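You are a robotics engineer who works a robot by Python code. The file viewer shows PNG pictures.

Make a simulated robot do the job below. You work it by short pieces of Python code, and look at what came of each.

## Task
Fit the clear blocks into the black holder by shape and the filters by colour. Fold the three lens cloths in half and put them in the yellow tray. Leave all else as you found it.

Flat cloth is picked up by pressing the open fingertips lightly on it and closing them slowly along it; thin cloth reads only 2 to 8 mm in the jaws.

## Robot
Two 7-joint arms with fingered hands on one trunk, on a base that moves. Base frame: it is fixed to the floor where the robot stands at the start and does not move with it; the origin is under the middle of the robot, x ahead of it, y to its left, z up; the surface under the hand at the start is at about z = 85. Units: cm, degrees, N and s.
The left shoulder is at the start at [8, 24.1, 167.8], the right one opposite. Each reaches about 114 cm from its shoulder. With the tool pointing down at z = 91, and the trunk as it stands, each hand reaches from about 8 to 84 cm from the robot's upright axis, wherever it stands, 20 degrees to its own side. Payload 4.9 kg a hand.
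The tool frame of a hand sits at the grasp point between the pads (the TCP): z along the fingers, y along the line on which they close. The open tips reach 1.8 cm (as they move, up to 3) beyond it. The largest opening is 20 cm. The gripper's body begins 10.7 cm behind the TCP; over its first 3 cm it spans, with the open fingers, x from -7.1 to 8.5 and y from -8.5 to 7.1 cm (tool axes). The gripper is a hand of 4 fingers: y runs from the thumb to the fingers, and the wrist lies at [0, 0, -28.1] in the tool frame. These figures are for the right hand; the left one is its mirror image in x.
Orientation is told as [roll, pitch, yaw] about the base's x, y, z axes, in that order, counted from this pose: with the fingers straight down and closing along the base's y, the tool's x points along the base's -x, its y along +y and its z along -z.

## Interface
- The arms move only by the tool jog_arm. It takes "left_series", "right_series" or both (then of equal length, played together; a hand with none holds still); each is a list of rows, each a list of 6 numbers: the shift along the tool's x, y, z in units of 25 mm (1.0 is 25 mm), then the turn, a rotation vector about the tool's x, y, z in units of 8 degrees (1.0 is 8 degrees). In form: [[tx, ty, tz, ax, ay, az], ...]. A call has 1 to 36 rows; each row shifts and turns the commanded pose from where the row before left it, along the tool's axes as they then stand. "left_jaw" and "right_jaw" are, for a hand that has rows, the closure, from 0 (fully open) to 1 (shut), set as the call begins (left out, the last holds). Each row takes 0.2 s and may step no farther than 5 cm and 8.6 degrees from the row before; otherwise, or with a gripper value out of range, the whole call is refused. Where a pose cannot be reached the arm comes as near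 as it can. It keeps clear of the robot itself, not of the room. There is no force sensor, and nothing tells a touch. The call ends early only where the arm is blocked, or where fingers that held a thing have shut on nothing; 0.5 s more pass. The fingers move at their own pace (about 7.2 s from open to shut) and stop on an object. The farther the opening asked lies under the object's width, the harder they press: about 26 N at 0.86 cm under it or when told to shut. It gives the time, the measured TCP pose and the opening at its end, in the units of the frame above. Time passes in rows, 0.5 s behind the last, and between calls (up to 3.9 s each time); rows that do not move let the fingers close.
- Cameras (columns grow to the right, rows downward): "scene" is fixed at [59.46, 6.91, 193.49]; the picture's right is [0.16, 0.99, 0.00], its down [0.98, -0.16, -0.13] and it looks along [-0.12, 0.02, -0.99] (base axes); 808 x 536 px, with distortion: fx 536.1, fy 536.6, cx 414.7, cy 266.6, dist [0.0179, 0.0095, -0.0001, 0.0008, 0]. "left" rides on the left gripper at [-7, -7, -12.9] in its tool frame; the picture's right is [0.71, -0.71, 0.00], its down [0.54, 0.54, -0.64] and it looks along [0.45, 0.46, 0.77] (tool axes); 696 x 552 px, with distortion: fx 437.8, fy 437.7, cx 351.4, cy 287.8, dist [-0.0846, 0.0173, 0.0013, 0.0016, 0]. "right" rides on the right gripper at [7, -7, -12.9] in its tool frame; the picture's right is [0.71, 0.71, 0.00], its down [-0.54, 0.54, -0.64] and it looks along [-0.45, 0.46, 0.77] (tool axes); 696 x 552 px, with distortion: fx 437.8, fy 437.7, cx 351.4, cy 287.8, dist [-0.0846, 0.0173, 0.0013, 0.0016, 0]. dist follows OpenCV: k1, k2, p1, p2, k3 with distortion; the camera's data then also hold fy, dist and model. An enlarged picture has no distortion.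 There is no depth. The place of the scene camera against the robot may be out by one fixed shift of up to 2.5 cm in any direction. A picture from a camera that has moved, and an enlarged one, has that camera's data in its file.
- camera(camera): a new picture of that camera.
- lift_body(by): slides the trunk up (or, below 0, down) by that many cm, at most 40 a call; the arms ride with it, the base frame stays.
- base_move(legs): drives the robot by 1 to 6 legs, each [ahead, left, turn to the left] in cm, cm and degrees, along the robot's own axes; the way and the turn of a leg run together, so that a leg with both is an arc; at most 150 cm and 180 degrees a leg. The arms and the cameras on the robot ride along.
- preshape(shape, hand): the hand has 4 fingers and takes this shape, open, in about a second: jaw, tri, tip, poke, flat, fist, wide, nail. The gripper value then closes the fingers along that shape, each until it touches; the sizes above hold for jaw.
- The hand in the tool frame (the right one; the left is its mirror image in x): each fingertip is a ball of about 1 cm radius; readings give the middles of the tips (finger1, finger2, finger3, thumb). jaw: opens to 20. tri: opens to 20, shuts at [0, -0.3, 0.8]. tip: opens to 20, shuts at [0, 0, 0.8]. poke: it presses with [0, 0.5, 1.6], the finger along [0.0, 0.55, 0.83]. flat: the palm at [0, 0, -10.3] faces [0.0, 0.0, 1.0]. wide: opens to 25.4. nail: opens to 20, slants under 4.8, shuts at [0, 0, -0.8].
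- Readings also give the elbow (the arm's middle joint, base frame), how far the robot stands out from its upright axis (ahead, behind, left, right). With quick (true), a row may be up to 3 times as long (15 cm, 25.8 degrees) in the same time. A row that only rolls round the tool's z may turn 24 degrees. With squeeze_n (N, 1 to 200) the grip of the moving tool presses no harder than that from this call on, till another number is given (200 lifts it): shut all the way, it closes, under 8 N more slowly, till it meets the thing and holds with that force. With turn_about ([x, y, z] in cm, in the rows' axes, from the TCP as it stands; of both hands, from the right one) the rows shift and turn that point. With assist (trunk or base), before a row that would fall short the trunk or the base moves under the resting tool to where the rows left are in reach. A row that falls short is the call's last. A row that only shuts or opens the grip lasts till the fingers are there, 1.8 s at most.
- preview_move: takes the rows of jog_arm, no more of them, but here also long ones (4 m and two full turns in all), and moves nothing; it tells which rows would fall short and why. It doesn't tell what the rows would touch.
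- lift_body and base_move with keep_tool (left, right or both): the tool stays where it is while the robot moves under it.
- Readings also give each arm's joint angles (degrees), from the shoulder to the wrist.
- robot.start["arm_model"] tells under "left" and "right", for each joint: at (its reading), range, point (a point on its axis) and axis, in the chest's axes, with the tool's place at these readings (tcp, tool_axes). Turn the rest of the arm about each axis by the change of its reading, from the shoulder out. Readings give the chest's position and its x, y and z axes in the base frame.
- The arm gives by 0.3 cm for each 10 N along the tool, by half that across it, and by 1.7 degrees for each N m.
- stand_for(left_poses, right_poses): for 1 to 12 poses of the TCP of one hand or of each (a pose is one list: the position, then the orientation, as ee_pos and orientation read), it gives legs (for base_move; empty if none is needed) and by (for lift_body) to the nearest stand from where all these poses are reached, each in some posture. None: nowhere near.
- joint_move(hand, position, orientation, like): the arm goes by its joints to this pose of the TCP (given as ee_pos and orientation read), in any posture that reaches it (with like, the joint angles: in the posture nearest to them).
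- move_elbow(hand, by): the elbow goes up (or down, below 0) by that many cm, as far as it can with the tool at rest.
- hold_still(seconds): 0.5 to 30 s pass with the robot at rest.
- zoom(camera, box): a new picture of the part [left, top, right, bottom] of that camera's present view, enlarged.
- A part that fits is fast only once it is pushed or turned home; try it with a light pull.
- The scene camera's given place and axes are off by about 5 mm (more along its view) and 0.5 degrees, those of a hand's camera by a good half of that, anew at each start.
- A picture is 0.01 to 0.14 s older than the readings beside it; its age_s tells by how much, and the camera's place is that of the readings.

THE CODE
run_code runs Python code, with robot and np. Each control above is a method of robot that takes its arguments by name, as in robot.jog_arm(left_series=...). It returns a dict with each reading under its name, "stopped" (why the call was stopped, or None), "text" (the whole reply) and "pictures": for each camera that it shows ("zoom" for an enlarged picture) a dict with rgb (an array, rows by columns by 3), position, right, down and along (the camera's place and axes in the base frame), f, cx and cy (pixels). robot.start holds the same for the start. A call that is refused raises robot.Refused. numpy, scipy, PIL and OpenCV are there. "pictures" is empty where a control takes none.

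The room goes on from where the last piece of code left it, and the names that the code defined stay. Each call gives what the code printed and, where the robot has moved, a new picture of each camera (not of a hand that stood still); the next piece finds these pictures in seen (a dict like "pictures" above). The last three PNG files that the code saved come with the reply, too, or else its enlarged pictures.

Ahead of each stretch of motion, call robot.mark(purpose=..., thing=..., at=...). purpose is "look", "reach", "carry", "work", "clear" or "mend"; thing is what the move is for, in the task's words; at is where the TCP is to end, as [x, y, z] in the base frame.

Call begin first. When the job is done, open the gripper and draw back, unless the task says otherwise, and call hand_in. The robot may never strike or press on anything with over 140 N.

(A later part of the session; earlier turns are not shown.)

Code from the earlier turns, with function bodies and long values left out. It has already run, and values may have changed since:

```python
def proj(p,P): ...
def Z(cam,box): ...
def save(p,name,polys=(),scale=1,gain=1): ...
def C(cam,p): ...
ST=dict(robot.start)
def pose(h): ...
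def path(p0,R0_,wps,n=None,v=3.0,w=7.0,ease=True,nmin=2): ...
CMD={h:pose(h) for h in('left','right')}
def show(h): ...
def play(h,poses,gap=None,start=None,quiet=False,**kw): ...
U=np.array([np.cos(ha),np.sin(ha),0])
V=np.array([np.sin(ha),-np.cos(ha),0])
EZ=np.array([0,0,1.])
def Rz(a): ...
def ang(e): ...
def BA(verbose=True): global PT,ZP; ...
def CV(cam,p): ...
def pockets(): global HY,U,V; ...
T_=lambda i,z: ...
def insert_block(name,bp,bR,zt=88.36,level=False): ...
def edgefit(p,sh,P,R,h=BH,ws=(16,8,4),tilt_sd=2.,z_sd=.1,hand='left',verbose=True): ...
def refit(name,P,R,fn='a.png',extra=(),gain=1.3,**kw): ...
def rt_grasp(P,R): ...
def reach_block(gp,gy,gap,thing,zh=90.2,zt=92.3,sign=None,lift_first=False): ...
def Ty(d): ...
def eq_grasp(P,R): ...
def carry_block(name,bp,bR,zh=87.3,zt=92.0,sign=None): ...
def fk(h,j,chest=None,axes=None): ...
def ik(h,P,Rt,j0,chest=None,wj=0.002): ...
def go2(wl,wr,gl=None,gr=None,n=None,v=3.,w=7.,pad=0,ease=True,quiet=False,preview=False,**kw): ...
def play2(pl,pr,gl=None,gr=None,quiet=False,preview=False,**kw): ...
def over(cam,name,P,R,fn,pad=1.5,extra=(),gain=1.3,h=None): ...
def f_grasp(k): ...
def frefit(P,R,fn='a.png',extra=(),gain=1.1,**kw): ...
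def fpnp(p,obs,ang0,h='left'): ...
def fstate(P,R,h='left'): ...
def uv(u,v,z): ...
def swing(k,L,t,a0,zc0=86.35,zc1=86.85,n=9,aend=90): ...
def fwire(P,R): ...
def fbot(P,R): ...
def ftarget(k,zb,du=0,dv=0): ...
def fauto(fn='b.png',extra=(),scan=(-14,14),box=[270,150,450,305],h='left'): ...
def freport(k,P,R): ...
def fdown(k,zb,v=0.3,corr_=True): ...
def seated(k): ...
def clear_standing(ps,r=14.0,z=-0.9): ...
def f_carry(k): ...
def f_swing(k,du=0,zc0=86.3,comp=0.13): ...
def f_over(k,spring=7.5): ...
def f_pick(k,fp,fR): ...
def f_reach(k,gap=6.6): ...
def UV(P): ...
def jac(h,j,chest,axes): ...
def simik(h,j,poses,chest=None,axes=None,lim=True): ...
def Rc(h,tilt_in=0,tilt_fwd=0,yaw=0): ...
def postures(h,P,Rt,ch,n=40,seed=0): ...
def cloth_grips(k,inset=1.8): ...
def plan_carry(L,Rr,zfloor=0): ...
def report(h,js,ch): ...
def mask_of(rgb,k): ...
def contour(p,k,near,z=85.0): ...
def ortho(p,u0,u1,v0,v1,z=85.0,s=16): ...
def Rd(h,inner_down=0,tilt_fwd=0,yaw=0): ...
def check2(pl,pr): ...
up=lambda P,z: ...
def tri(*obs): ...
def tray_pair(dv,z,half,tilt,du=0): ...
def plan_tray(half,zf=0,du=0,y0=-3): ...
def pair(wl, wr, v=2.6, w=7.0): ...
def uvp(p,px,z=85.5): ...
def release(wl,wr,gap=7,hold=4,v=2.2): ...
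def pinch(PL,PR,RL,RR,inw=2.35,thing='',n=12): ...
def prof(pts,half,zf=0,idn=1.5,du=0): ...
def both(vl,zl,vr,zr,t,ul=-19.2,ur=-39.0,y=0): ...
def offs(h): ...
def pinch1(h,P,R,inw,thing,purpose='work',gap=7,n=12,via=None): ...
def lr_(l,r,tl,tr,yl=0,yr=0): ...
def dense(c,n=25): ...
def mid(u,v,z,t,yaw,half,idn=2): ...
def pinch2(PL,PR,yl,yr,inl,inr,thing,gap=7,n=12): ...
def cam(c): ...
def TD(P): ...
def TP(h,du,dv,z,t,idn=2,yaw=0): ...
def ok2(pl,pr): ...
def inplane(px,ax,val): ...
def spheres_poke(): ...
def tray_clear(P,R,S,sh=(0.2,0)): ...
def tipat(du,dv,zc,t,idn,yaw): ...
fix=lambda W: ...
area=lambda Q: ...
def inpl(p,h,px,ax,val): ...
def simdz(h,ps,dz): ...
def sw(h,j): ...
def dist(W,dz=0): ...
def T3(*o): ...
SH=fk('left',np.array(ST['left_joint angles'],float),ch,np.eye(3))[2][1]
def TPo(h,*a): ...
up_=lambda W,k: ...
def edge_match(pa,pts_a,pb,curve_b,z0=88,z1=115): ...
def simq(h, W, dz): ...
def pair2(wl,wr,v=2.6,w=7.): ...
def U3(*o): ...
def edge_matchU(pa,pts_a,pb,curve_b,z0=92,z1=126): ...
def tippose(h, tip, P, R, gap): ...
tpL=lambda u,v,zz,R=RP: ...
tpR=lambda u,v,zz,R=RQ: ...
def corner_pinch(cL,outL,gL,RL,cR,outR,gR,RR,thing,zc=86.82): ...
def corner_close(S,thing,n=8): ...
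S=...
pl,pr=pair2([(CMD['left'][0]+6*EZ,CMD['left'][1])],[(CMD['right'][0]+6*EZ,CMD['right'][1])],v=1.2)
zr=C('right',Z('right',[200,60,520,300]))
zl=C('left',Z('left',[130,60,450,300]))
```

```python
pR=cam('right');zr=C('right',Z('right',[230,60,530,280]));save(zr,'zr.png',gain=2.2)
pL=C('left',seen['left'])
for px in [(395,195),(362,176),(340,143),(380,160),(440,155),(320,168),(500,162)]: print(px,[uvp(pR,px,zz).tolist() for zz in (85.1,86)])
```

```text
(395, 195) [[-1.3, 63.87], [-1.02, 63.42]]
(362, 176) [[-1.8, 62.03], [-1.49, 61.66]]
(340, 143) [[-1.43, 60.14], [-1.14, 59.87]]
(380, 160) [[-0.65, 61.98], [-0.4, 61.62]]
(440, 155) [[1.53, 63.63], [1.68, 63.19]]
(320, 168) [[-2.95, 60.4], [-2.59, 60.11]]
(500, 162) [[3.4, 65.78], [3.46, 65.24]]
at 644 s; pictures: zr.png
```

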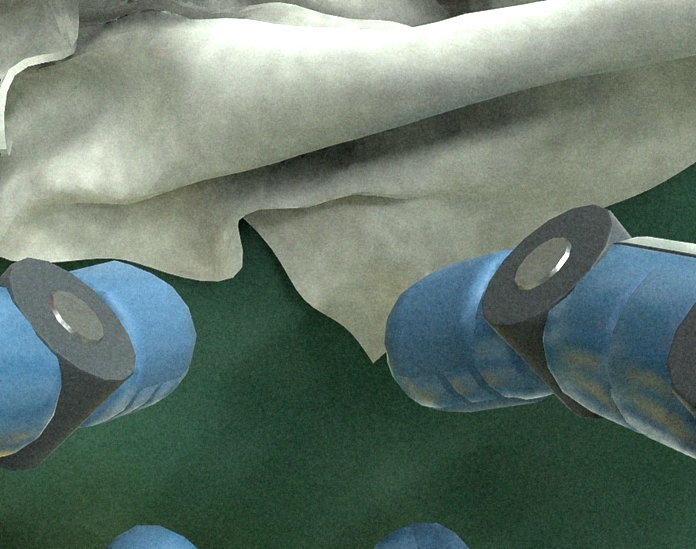

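```python
c=uvp(zr,(375,363),85.05);print(c,uvp(zr,(245,218),85.1),uvp(zr,(600,205),85.1))
pin=c+np.array([0.85,-1.0])
RQ=Rd('right',5,5,-43);tpR=lambda u,v,zz:tippose('right',(1,-1),uv(u,v,zz),RQ,4.93)
a=path(*CMD['right'],[tpR(*pin,88),tpR(*pin,85.87)],v=1.2);a+=[a[-1]]
b=path(*a[-1],[tpR(-2.2,66.5,85.87)],n=16)
RLh=CMD['left'][1]
bl=path(*CMD['left'],[(uv(14,66,101),Rd('left',2,8,-35)),(uv(12.5,75,98),Rd('left',2,10,-35)),(uv(15.5,77,91),Rd('left',2,8,-35))],n=16)
print([round(float(np.linalg.norm(p[0]-.8*EZ-uv(*(pin+(np.array([-2.2,66.5])-pin)*i/15),85))),1) for i,p in enumerate(bl)])
pl=[CMD['left']]*len(a)+bl;pr=a+b;check2(pl,pr)
if ok2(pl,pr):
    robot.mark(purpose='mend',thing='white lens cloth',at=[float(x) for x in pl[-1][0]])
    r=play2(pl,pr);print(offs('left'),offs('right'))
    z=C('scene',Z('scene',[260,270,470,450]));save(z,'z.png',gain=1.3)
```

```text
[-1.76 64.29] [-1.55 59.97] [ 3.72 64.47]
[20.4, 20.7, 21.2, 21.7, 21.8, 21.4, 21.1, 20.8, 20.9, 21.0, 21.1, 21.0, 20.9, 21.0, 21.1, 21.2]
left j3 -21..-20 j4min 55 j6min -104 j7 -67..-63 elbowU 25..26 elbow r min 35 zmin 117 wristU min 14
right j3 15..16 j4min 80 j6min -103 j7 14..17 elbowU -16..-14 elbow r min 28 zmin 114 wristU min -2
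left t 649.1 pos [78.52, 0.55, 91.5] ori [4.6, 7.3, 179.8] gap 0.0 | cmd [78.52  0.55 91.5 ] [  4.6   7.3 179.8] 
  j [-7.6, 34.9, -19.7, 58.5, 12.3, -83.0, -66.3] elbow [36.3, 19.0, 122.4] tips [[-1.1, 0.03, 0.91], [-0.2, 1.27, 0.95], [0.91, 0.21, 0.87], [0.03, -1.14, 0.94]] stopped stopped in row 24 (left hand): the held thing left the tool; the commanded pose is now the measured one
right t 649.1 pos [64.35, -17.72, 87.43] ori [-0.3, -6.8, -98.8] gap 4.91 | cmd [ 64.35 -17.72  87.43] [ -0.3  -6.8 -98.8] 
  j [-21.5, 15.7, 15.6, 81.6, -10.8, -98.5, 14.1] elbow [23.3, -19.2, 114.9] tips [[3.5, 0.25, 0.8], [-0.04, 3.39, 0.96], [-3.48, 0.0, 0.75], [0.04, -3.46, 0.73]] stopped stopped in row 24 (left hand): the held thing left the tool; the commanded pose is now the measured one
[0. 0. 0.] [0. 0. 0.]
at 649 s; pictures: scene, right, left, z.png
```

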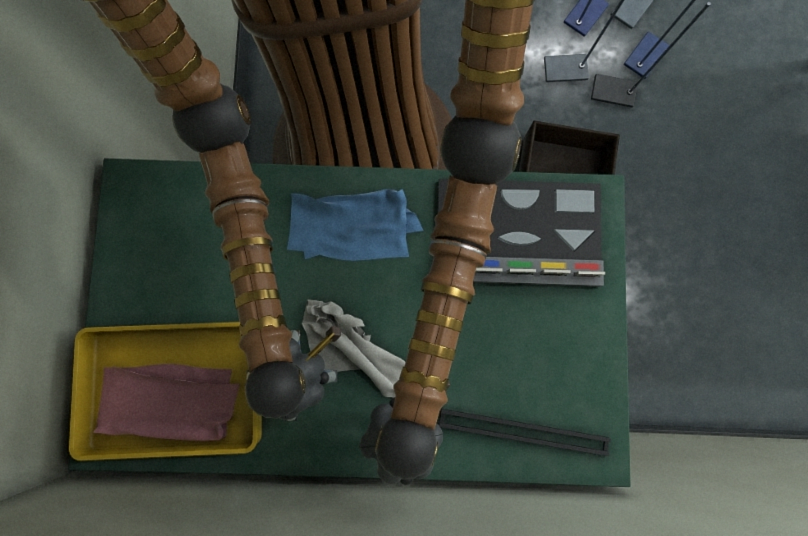

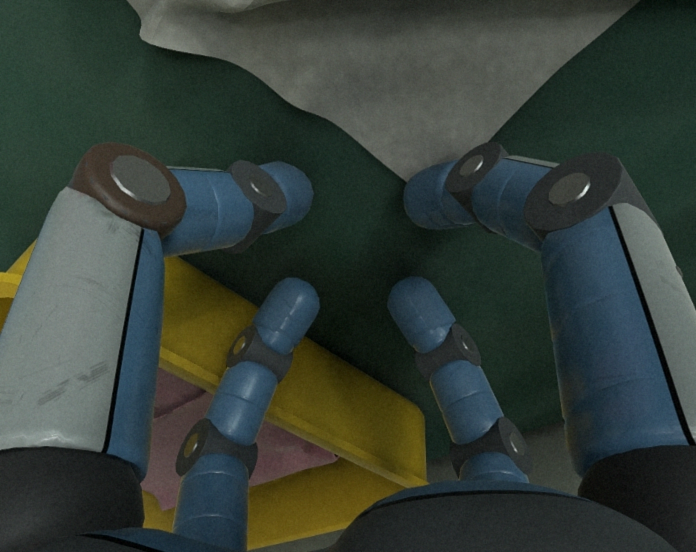

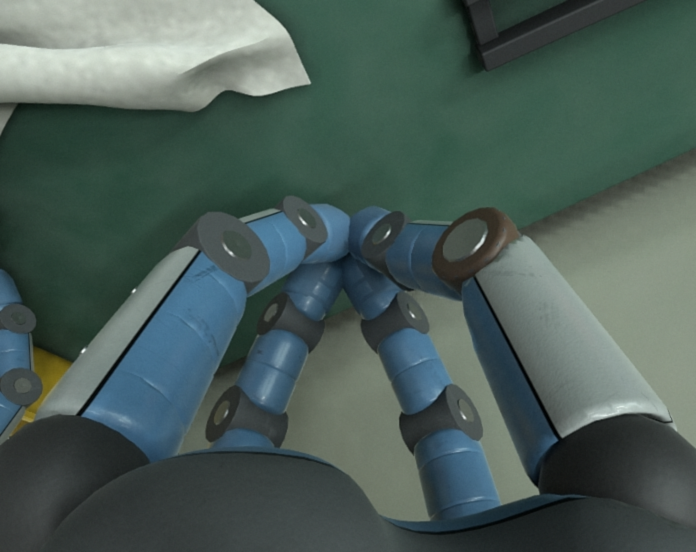

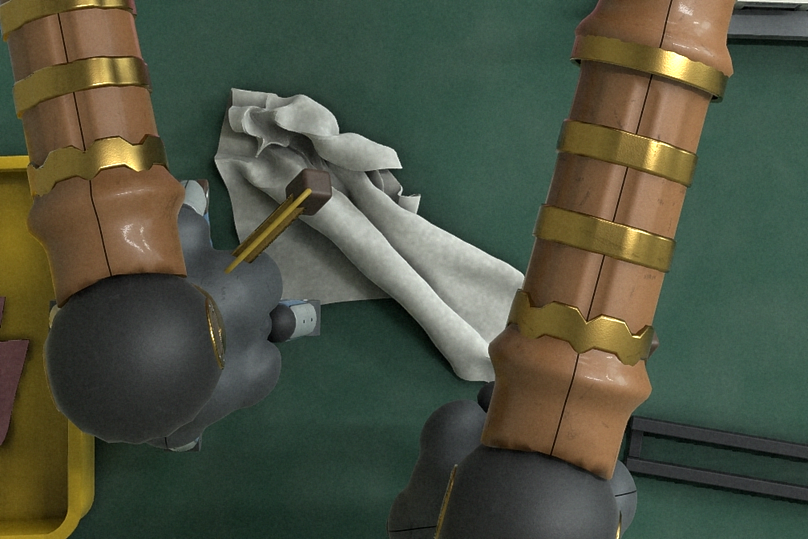

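```python
ps=cam('scene');pl_=cam('left');pr_=cam('right')
save(ps,'s.png',scale=2)
save(pl_,'l.png');save(pr_,'r.png')
show('left');show('right');print(UV(pose('left')[0]),UV(pose('right')[0]),U,V,ST['chest position'],SH)
```

```text
left t 649.1 pos [78.52, 0.55, 91.5] ori [4.6, 7.3, 179.8] gap 0.0 | cmd [78.52  0.55 91.5 ] [  4.6   7.3 179.8] 
  j [-7.6, 34.9, -19.7, 58.5, 12.3, -83.0, -66.3] elbow [36.3, 19.0, 122.4] tips [[-1.1, 0.03, 0.91], [-0.2, 1.27, 0.95], [0.91, 0.21, 0.87], [0.03, -1.14, 0.94]] stopped stopped in row 24 (left hand): the held thing left the tool; the commanded pose is now the measured one
right t 649.1 pos [64.35, -17.72, 87.43] ori [-0.3, -6.8, -98.8] gap 4.91 | cmd [ 64.35 -17.72  87.43] [ -0.3  -6.8 -98.8] 
  j [-21.5, 15.7, 15.6, 81.6, -10.8, -98.5, 14.1] elbow [23.3, -19.2, 114.9] tips [[3.5, 0.25, 0.8], [-0.04, 3.39, 0.96], [-3.48, 0.0, 0.75], [0.04, -3.46, 0.73]] stopped stopped in row 24 (left hand): the held thing left the tool; the commanded pose is now the measured one
[15.2  77.04 91.5 ] [-5.39 66.53 87.43] [0.19 0.98 0.  ] [ 0.98 -0.19 -0.  ] [0.71, 0.02, 156.82] [  7.92  23.87 148.87]
at 649 s; pictures: s.png, l.png, r.png
```

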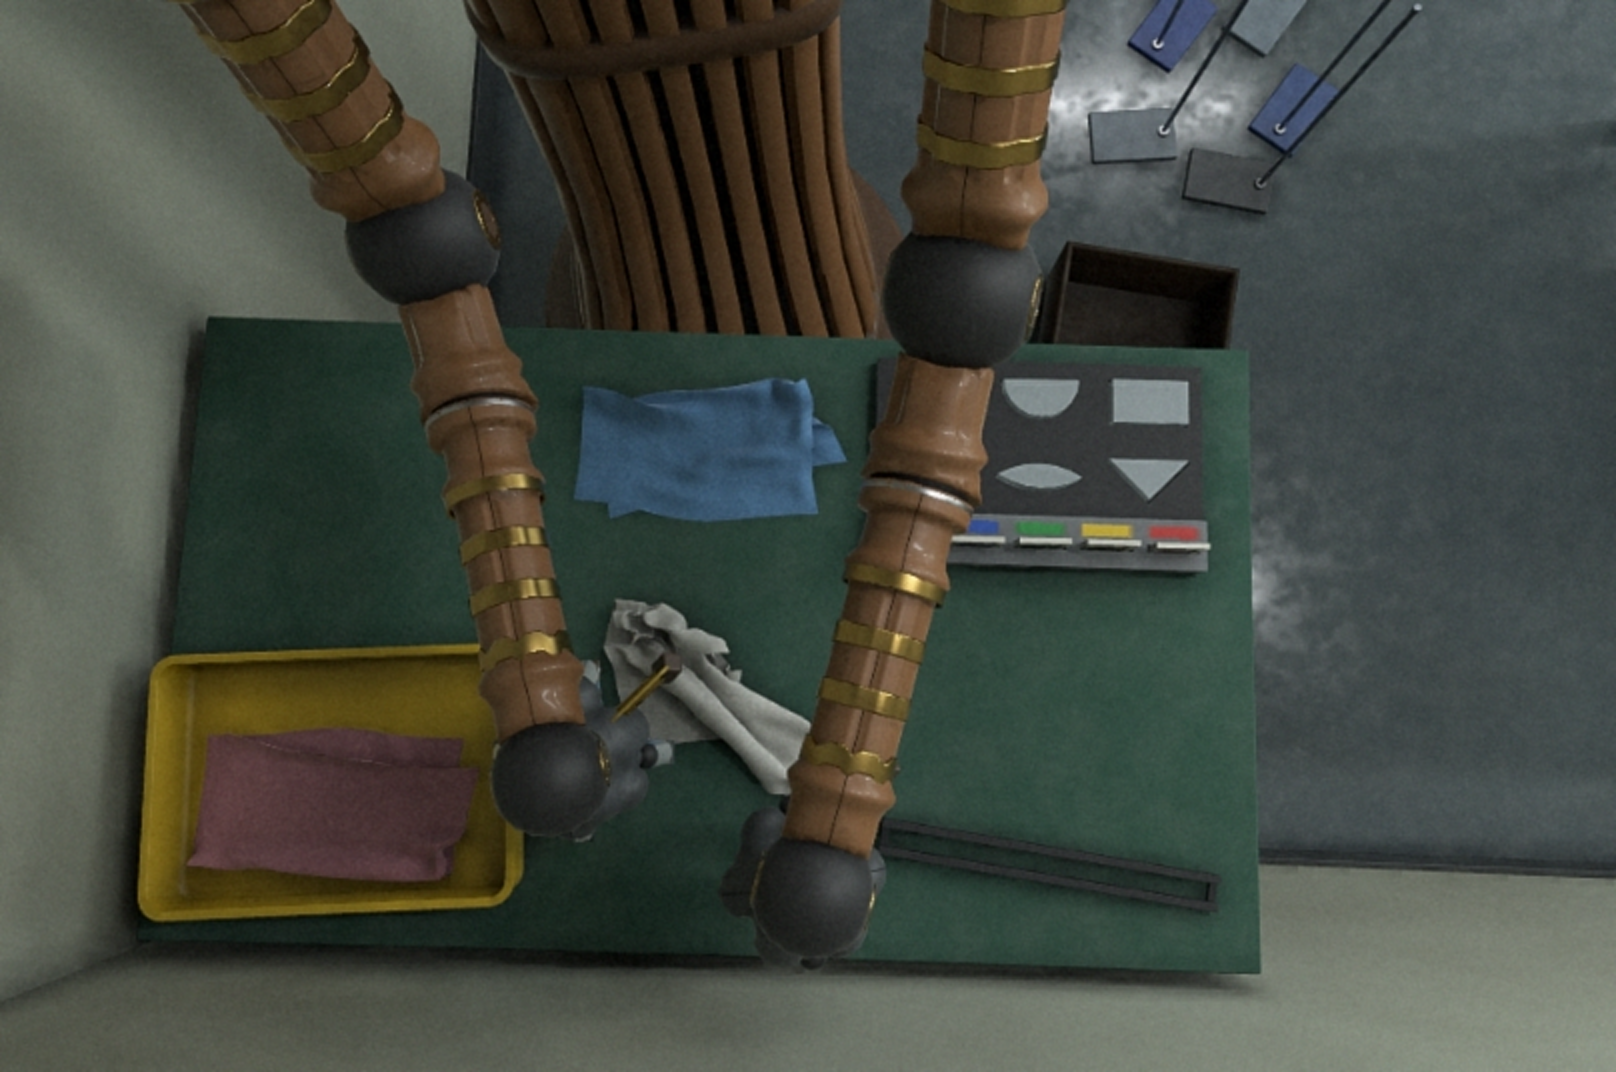

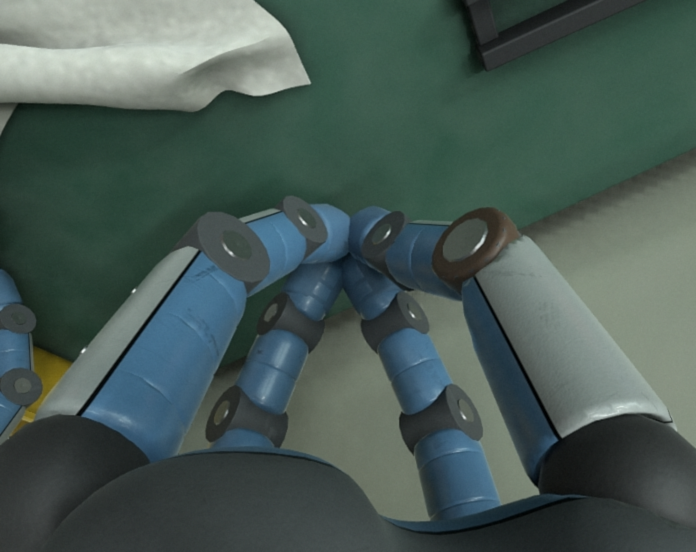

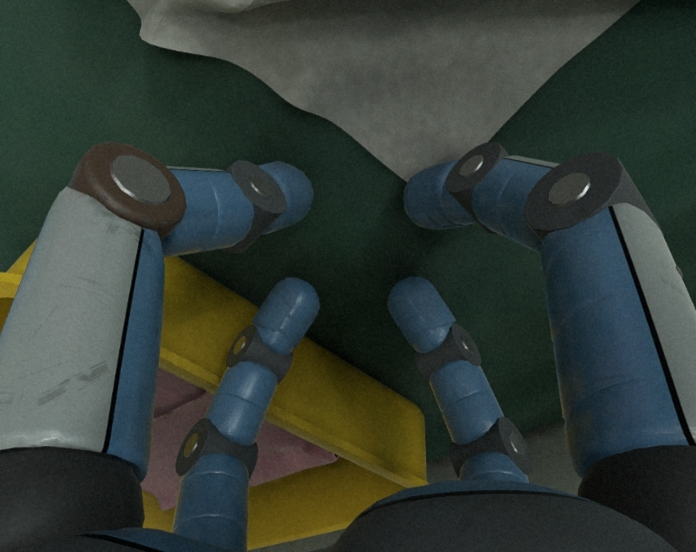

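```python
z1=Z('scene',[280,280,440,420]);save(z1,'z1.png',gain=1.3)
z2=Z('left',[0,0,360,200]);save(z2,'z2.png')
z3=Z('right',[100,0,696,260]);save(z3,'z3.png',gain=1.4)
print(z1['rgb'].shape,z2['rgb'].shape,z3['rgb'].shape)
for px in [(310,84),(255,0),(290,35),(255,96),(228,91),(198,111),(100,106),(0,103),(200,66),(228,45),(170,82)]: print('L',px,uvp(pl_,px,85.2))
for px in [(405,182),(330,120),(230,65),(143,42),(135,10),(500,135),(570,62),(640,0)]: print('R',px,uvp(pr_,px,85.0))
```

```text
(539, 808, 3) (549, 696, 3) (549, 696, 3)
L (310, 84) [16.6 72.5]
L (255, 0) [16.92 68.88]
L (290, 35) [17.16 70.56]
L (255, 96) [14.43 71.55]
L (228, 91) [13.69 70.73]
L (198, 111) [12.03 70.58]
L (100, 106) [ 8.87 67.87]
L (0, 103) [ 5.56 65.09]
L (200, 66) [13.53 69.33]
L (228, 45) [15.   69.43]
L (170, 82) [12.07 69.03]
R (405, 182) [-2.8  65.89]
R (330, 120) [-3.22 62.38]
R (230, 65) [-4.33 58.93]
R (143, 42) [-5.84 56.52]
R (135, 10) [-5.19 55.87]
R (500, 135) [ 0.78 66.5 ]
R (570, 62) [ 3.61 65.78]
R (640, 0) [ 5.83 65.45]
at 649 s; pictures: z1.png, z2.png, z3.png
```

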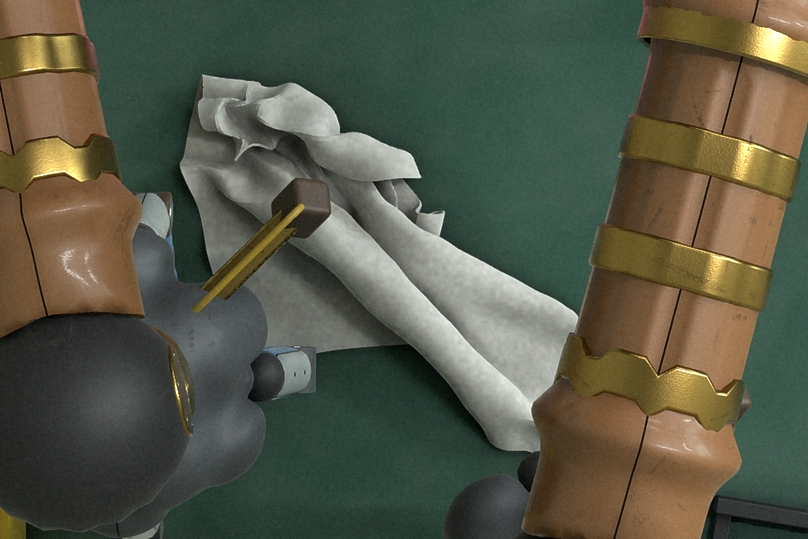

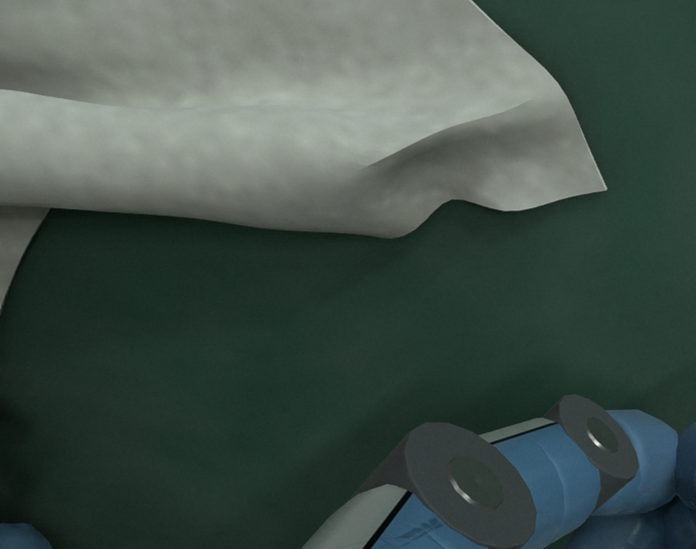

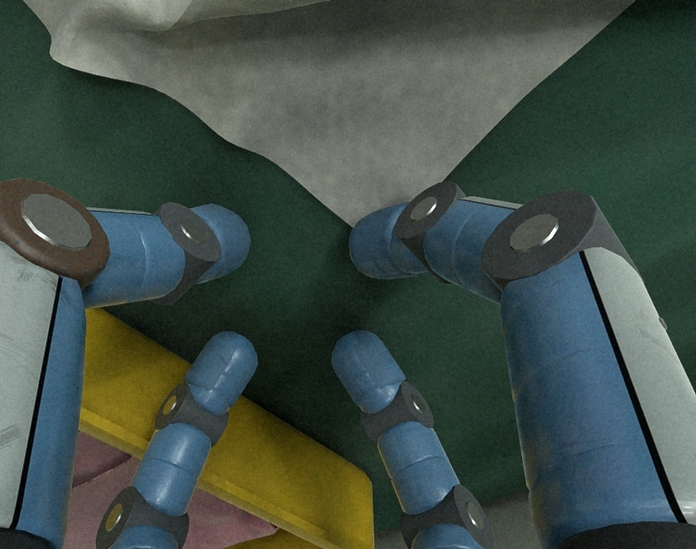

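```python
SH=np.array([7.92,23.87,156.85])
for px in [(215,185),(300,240),(410,345),(490,440),(575,315),(440,237),(203,75),(181,165),(208,265),(420,178),(443,212)]: print(px,uvp(C('scene',z1),px,85.5))
wl=[(uv(15.8,72.5,92.0),Rd('left',2,4,-25)),(uv(16.3,67.8,91.5),Rd('left',2,0,-12))]
wr=[(uv(-4.9,66.3,89.3),Rd('right',4,4,-38)),(uv(-3.4,62.9,90.6),Rd('right',2,0,9))]
pl,pr=pair2(wl,wr,v=2.2)
if ok2(pl,pr):
    robot.mark(purpose='mend',thing='white lens cloth',at=[float(x) for x in wl[-1][0]])
    play2(pl,pr,gl=7,gr=7)
```

```text
(215, 185) [-3.17 57.62]
(300, 240) [ 1.37 60.29]
(410, 345) [ 7.26 65.42]
(490, 440) [11.55 70.04]
(575, 315) [15.65 63.64]
(440, 237) [ 8.56 59.9 ]
(203, 75) [-4.12 51.97]
(181, 165) [-4.98 56.65]
(208, 265) [-3.29 61.71]
(420, 178) [ 7.4  56.92]
(443, 212) [ 8.66 58.62]
left t 651.6 pos [69.64, 3.42, 91.47] ori [-1.3, 1.3, -157.7] gap 7.13 | cmd [69.65  3.35 91.5 ] [  -1.41    1.41 -157.78] 
  j [-8.3, 26.4, -17.4, 72.2, 5.8, -97.2, -43.0] elbow [30.9, 19.6, 118.5] tips [[-4.52, -0.02, 0.8], [0.1, 4.46, 0.81], [4.44, 0.05, 0.79], [-0.02, -4.51, 0.74]] stopped None
right t 651.6 pos [61.16, -15.16, 90.56] ori [-1.2, -1.4, -46.6] gap 6.89 | cmd [ 61.16 -15.09  90.6 ] [ -1.41  -1.41 -46.74] 
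  j [-18.1, 10.8, 9.0, 92.3, -3.7, -102.9, -34.8] elbow [20.0, -20.8, 113.7] tips [[4.47, 0.04, 0.8], [0.08, 4.39, 0.89], [-4.54, -0.03, 0.91], [-0.03, -4.53, 0.74]] stopped None
at 652 s; pictures: scene, right, left
```

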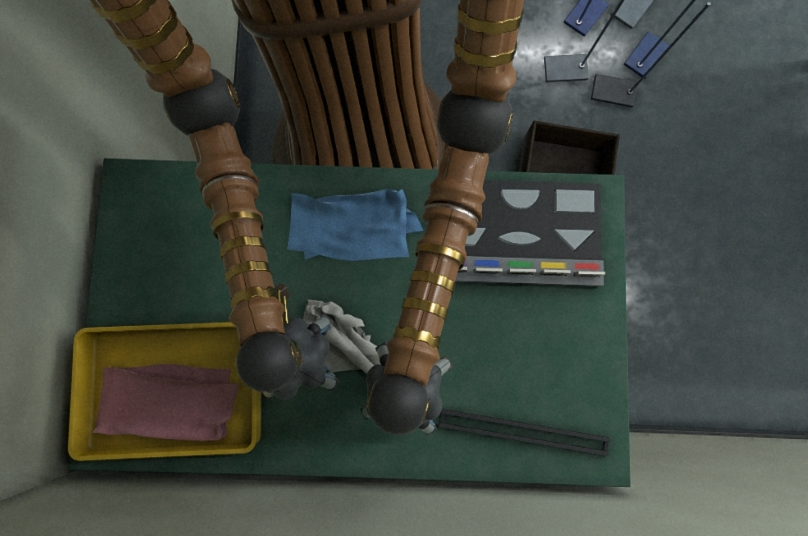

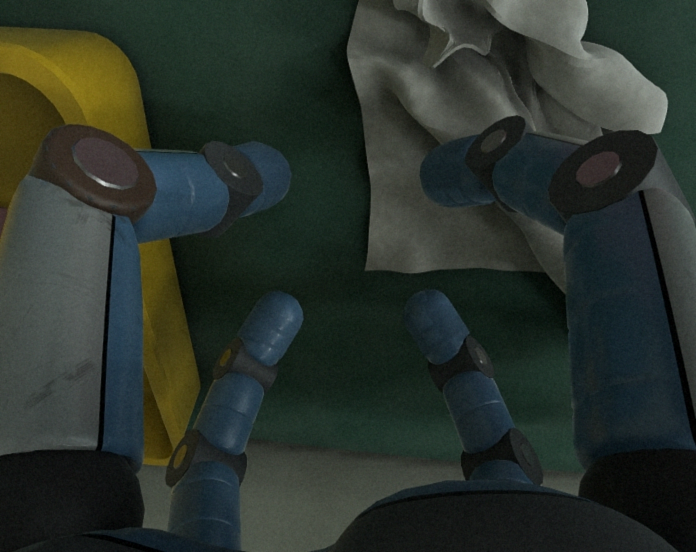

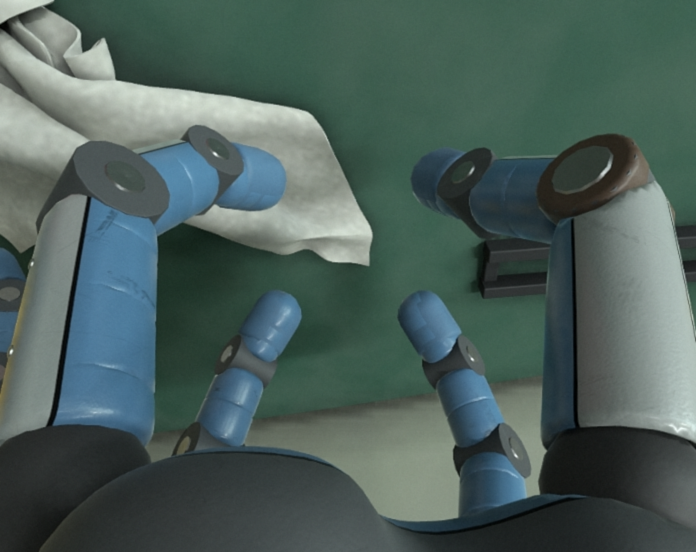

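```python
pl_=C('left',seen['left']);pr_=C('right',seen['right'])
for px in [(369,265),(372,233),(345,175),(313,115),(230,97),(115,80),(335,260),(312,252),(290,255),(190,225)]: print('L',px,uvp(pl_,px,85.1))
for px in [(366,269),(370,180),(360,100),(347,52),(420,271),(540,272),(500,205),(410,130)]: print('R',px,uvp(pr_,px,84.95))
def tipsat(h,u,v,yaw,gap=7,z=85.0):
    a=(gap/2+1)*.7071;R_=Rz(yaw);return [uv(u,v,z)+R_@(sx*a*U+sy*a*V) for sx in(-1,1) for sy in(-1,1)]
def circ(p,P,r=1.0):
    return proj(p,[P+r*np.array([np.cos(t),np.sin(t),0]) for t in np.linspace(0,6.28,24)])
save(pl_,'l.png',[circ(pl_,P) for P in tipsat('left',16.6,67.6,-5)],scale=2)
save(pr_,'r.png',[circ(pr_,P) for P in tipsat('right',-3.2,62.9,7)],scale=2,gain=1.5)
```

```text
L (369, 265) [16.65 72.53]
L (372, 233) [17.2  70.46]
L (345, 175) [16.51 66.88]
L (313, 115) [15.75 63.72]
L (230, 97) [12.45 62.14]
L (115, 80) [ 7.92 60.25]
L (335, 260) [14.87 71.75]
L (312, 252) [13.77 70.93]
L (290, 255) [12.54 70.84]
L (190, 225) [ 8.01 67.76]
R (366, 269) [-2.44 67.05]
R (370, 180) [-3.19 61.98]
R (360, 100) [-4.25 58.54]
R (347, 52) [-5.05 56.83]
R (420, 271) [ 0.38 66.65]
R (540, 272) [ 6.63 65.52]
R (500, 205) [ 3.06 62.12]
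R (410, 130) [-1.96 59.4 ]
at 652 s; pictures: l.png, r.png
```

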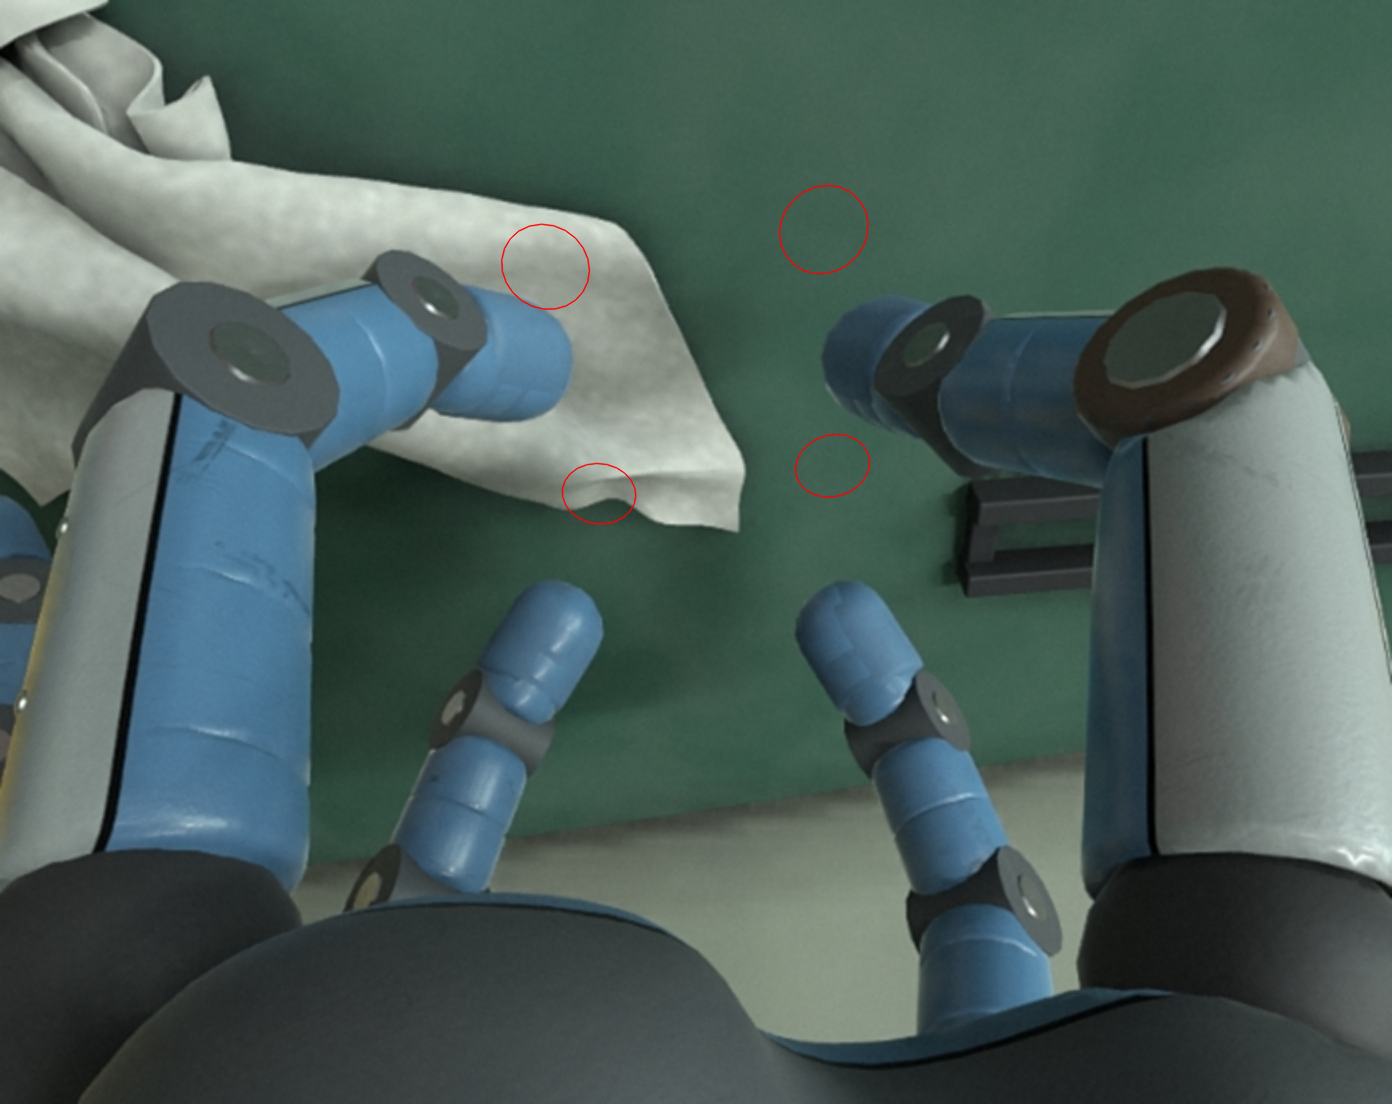

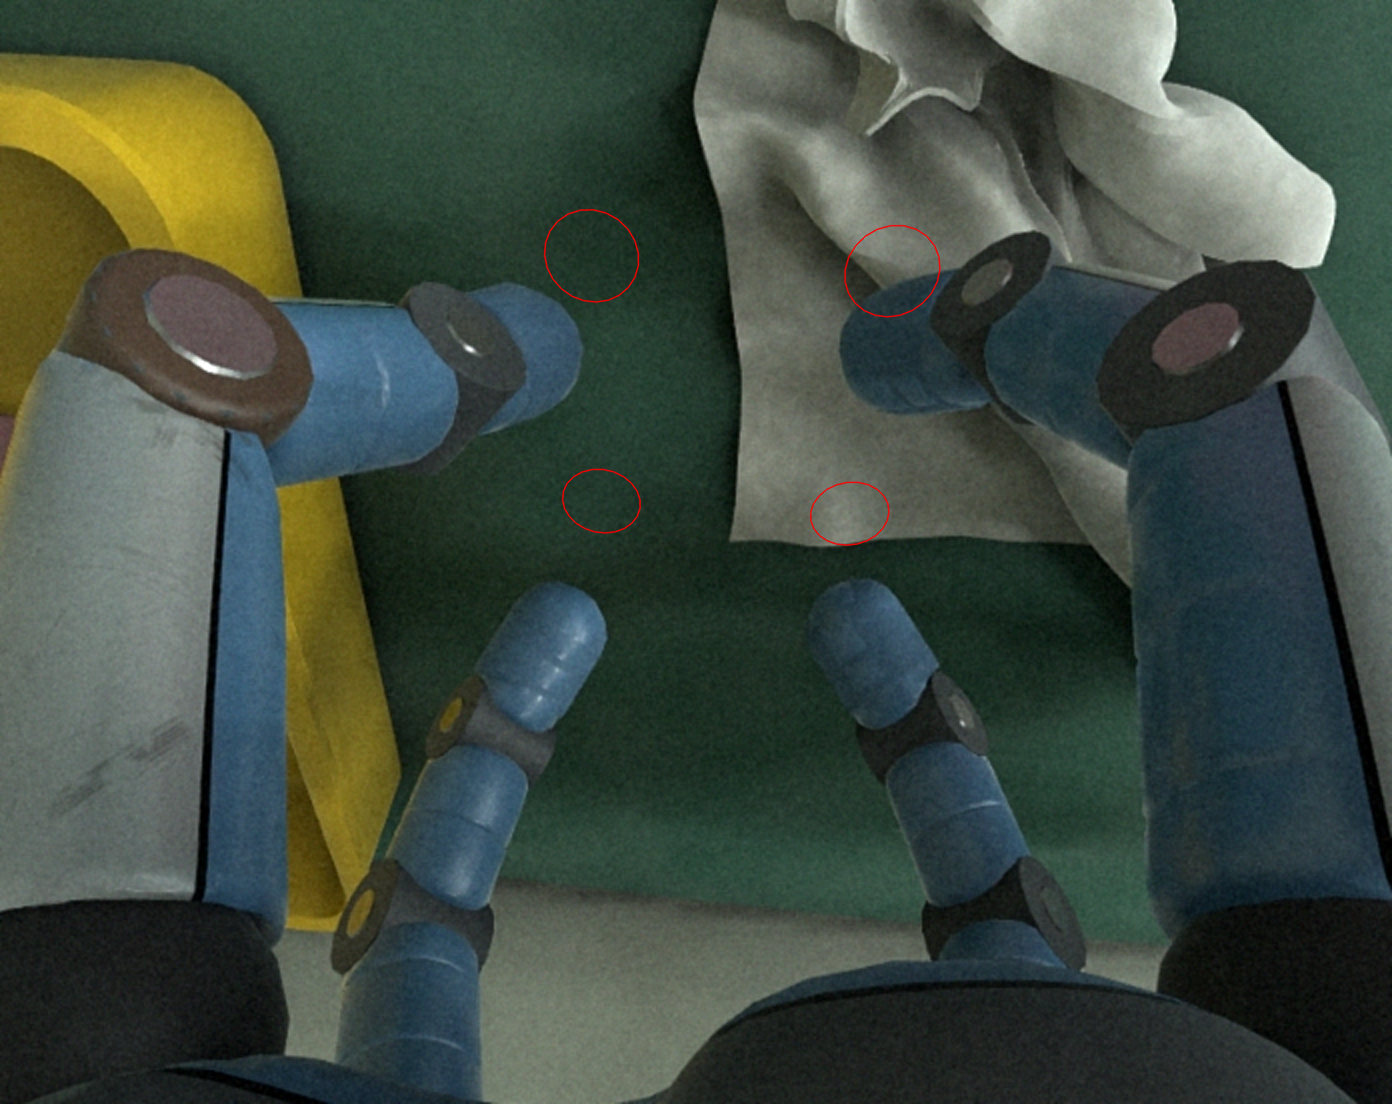

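```python
for px in [(100,35),(128,62),(140,105),(150,150),(175,270),(199,385)]: print('rim',px,uvp(pr_,px,90))
save(pl_,'l.png',[circ(pl_,P) for P in tipsat('left',17.1,67.1,3)],scale=2)
save(pr_,'r.png',[circ(pr_,P) for P in tipsat('right',-4.0,63.3,9,6.7)],scale=2,gain=1.5)
print(offs('left'),offs('right'))
```

```text
rim (100, 35) [-11.96  56.34]
rim (128, 62) [-11.24  56.97]
rim (140, 105) [-11.03  58.2 ]
rim (150, 150) [-10.88  59.65]
rim (175, 270) [-10.51  64.61]
rim (199, 385) [-10.06  72.02]
[-0.01  0.07 -0.03] [ 0.   -0.07 -0.04]
at 652 s; pictures: l.png, r.png
```

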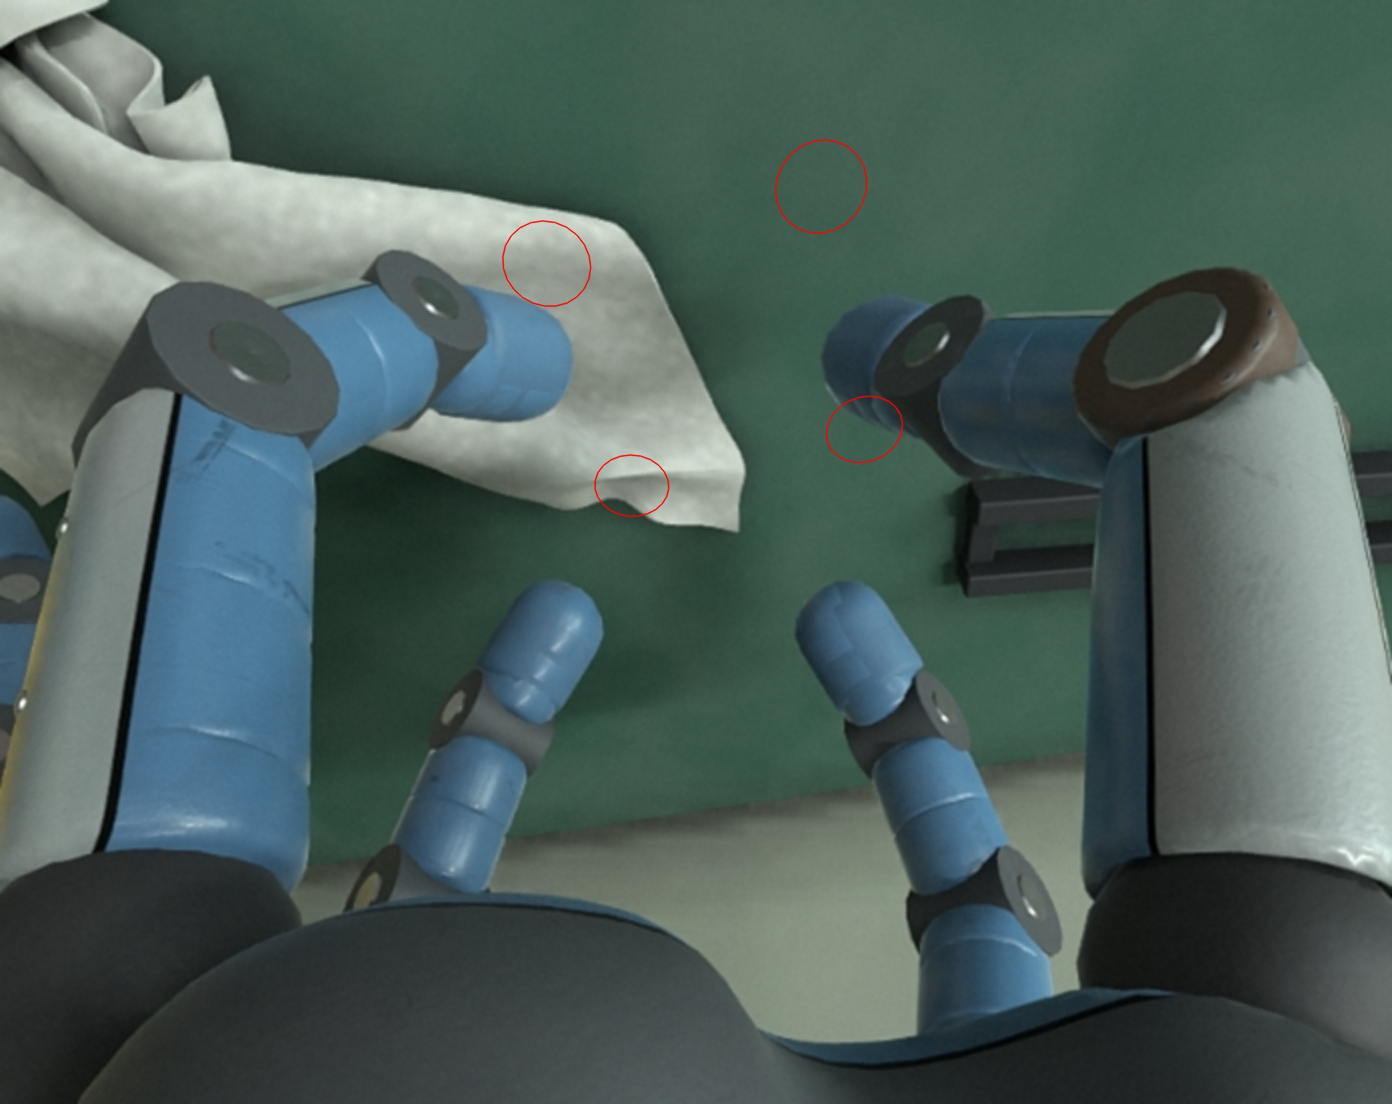

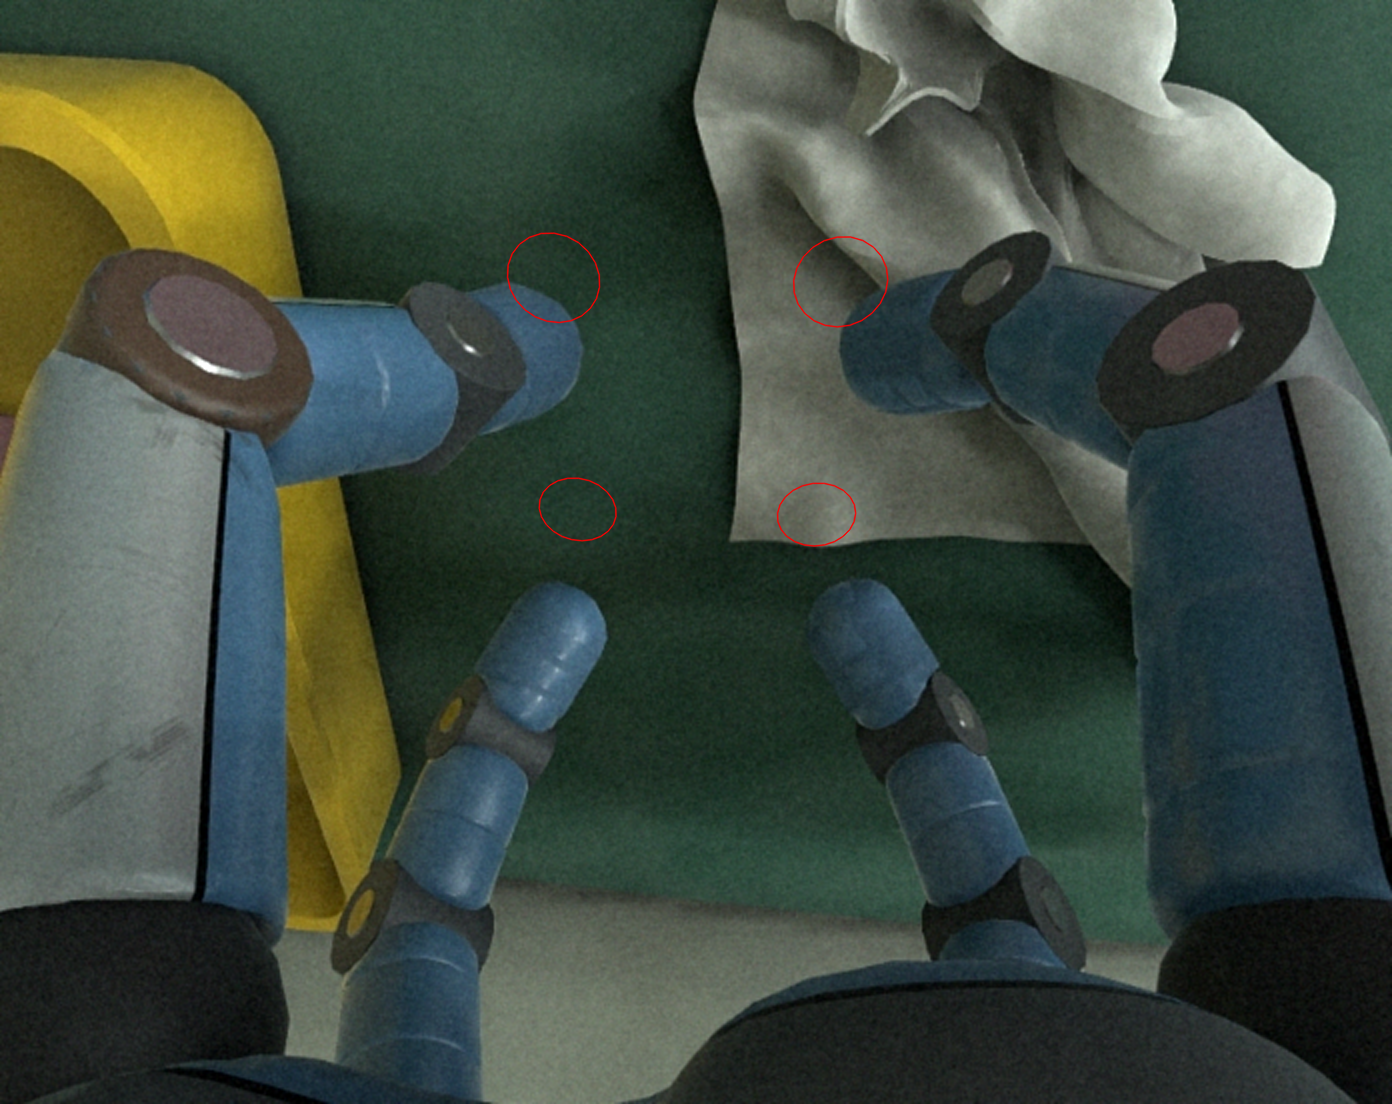

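```python
def down2(PL,PR,RL,RR,gl,gr,thing,purpose='reach'):
    PL=PL-offs('left');PR=PR-offs('right')
    robot.mark(purpose=purpose,thing=thing,at=[float(x) for x in PL])
    pl,pr=pair([(PL+1.5*EZ,RL),(PL,RL)],[(PR+1.5*EZ,RR),(PR,RR)],v=1.1);return play2(pl,pr,gl=gl,gr=gr)
def close2(dl,dr,thing,n=12):
    PL,RL=CMD['left'];PR,RR=CMD['right']
    robot.mark(purpose='work',thing=thing,at=[float(x) for x in PL+dl])
    k=np.r_[np.arange(1,n+1)/n,1,1,1,1,1];zz=np.r_[np.zeros(n-1),.1,.2,.3,.4,.4,.4]
    return play2([(PL+dl*t+z*EZ,RL) for t,z in zip(k,zz)],[(PR+dr*t+z*EZ,RR) for t,z in zip(k,zz)],gl=0,gr=0,squeeze_n=18)
r=down2(uv(17.1,66.9,86.86),uv(-4.0,63.3,86.86),Rd('left',2,-1.5,3),Rd('right',2,0,9),7,6.7,'white lens cloth')
print(UV(pose('left')[0]),UV(pose('right')[0]))
```

```text
left t 653.5 pos [68.95, 4.2, 87.12] ori [-2.2, 0.3, -142.9] gap 7.15 | cmd [68.93  4.24 86.89] [  -2.47    0.35 -142.8 ] 
  j [-10.0, 26.4, -14.5, 65.6, 5.0, -92.9, -29.9] elbow [30.9, 19.1, 118.6] tips [[-4.52, -0.02, 0.8], [0.01, 4.35, 0.84], [4.44, 0.05, 0.79], [-0.02, -4.51, 0.74]] stopped None
right t 653.5 pos [61.41, -15.64, 87.09] ori [-1.0, -1.5, -46.7] gap 6.6 | cmd [ 61.44 -15.68  86.9 ] [ -1.41  -1.41 -46.74] 
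  j [-17.5, 10.6, 9.1, 87.6, -3.5, -97.8, -35.1] elbow [19.9, -21.0, 113.6] tips [[4.24, 0.02, 0.88], [0.0, 4.27, 0.83], [-4.44, 0.01, 0.86], [0.0, -4.3, 0.84]] stopped None
[17.   66.95 87.12] [-3.9  63.25 87.09]
at 653 s; pictures: scene, right, left
```

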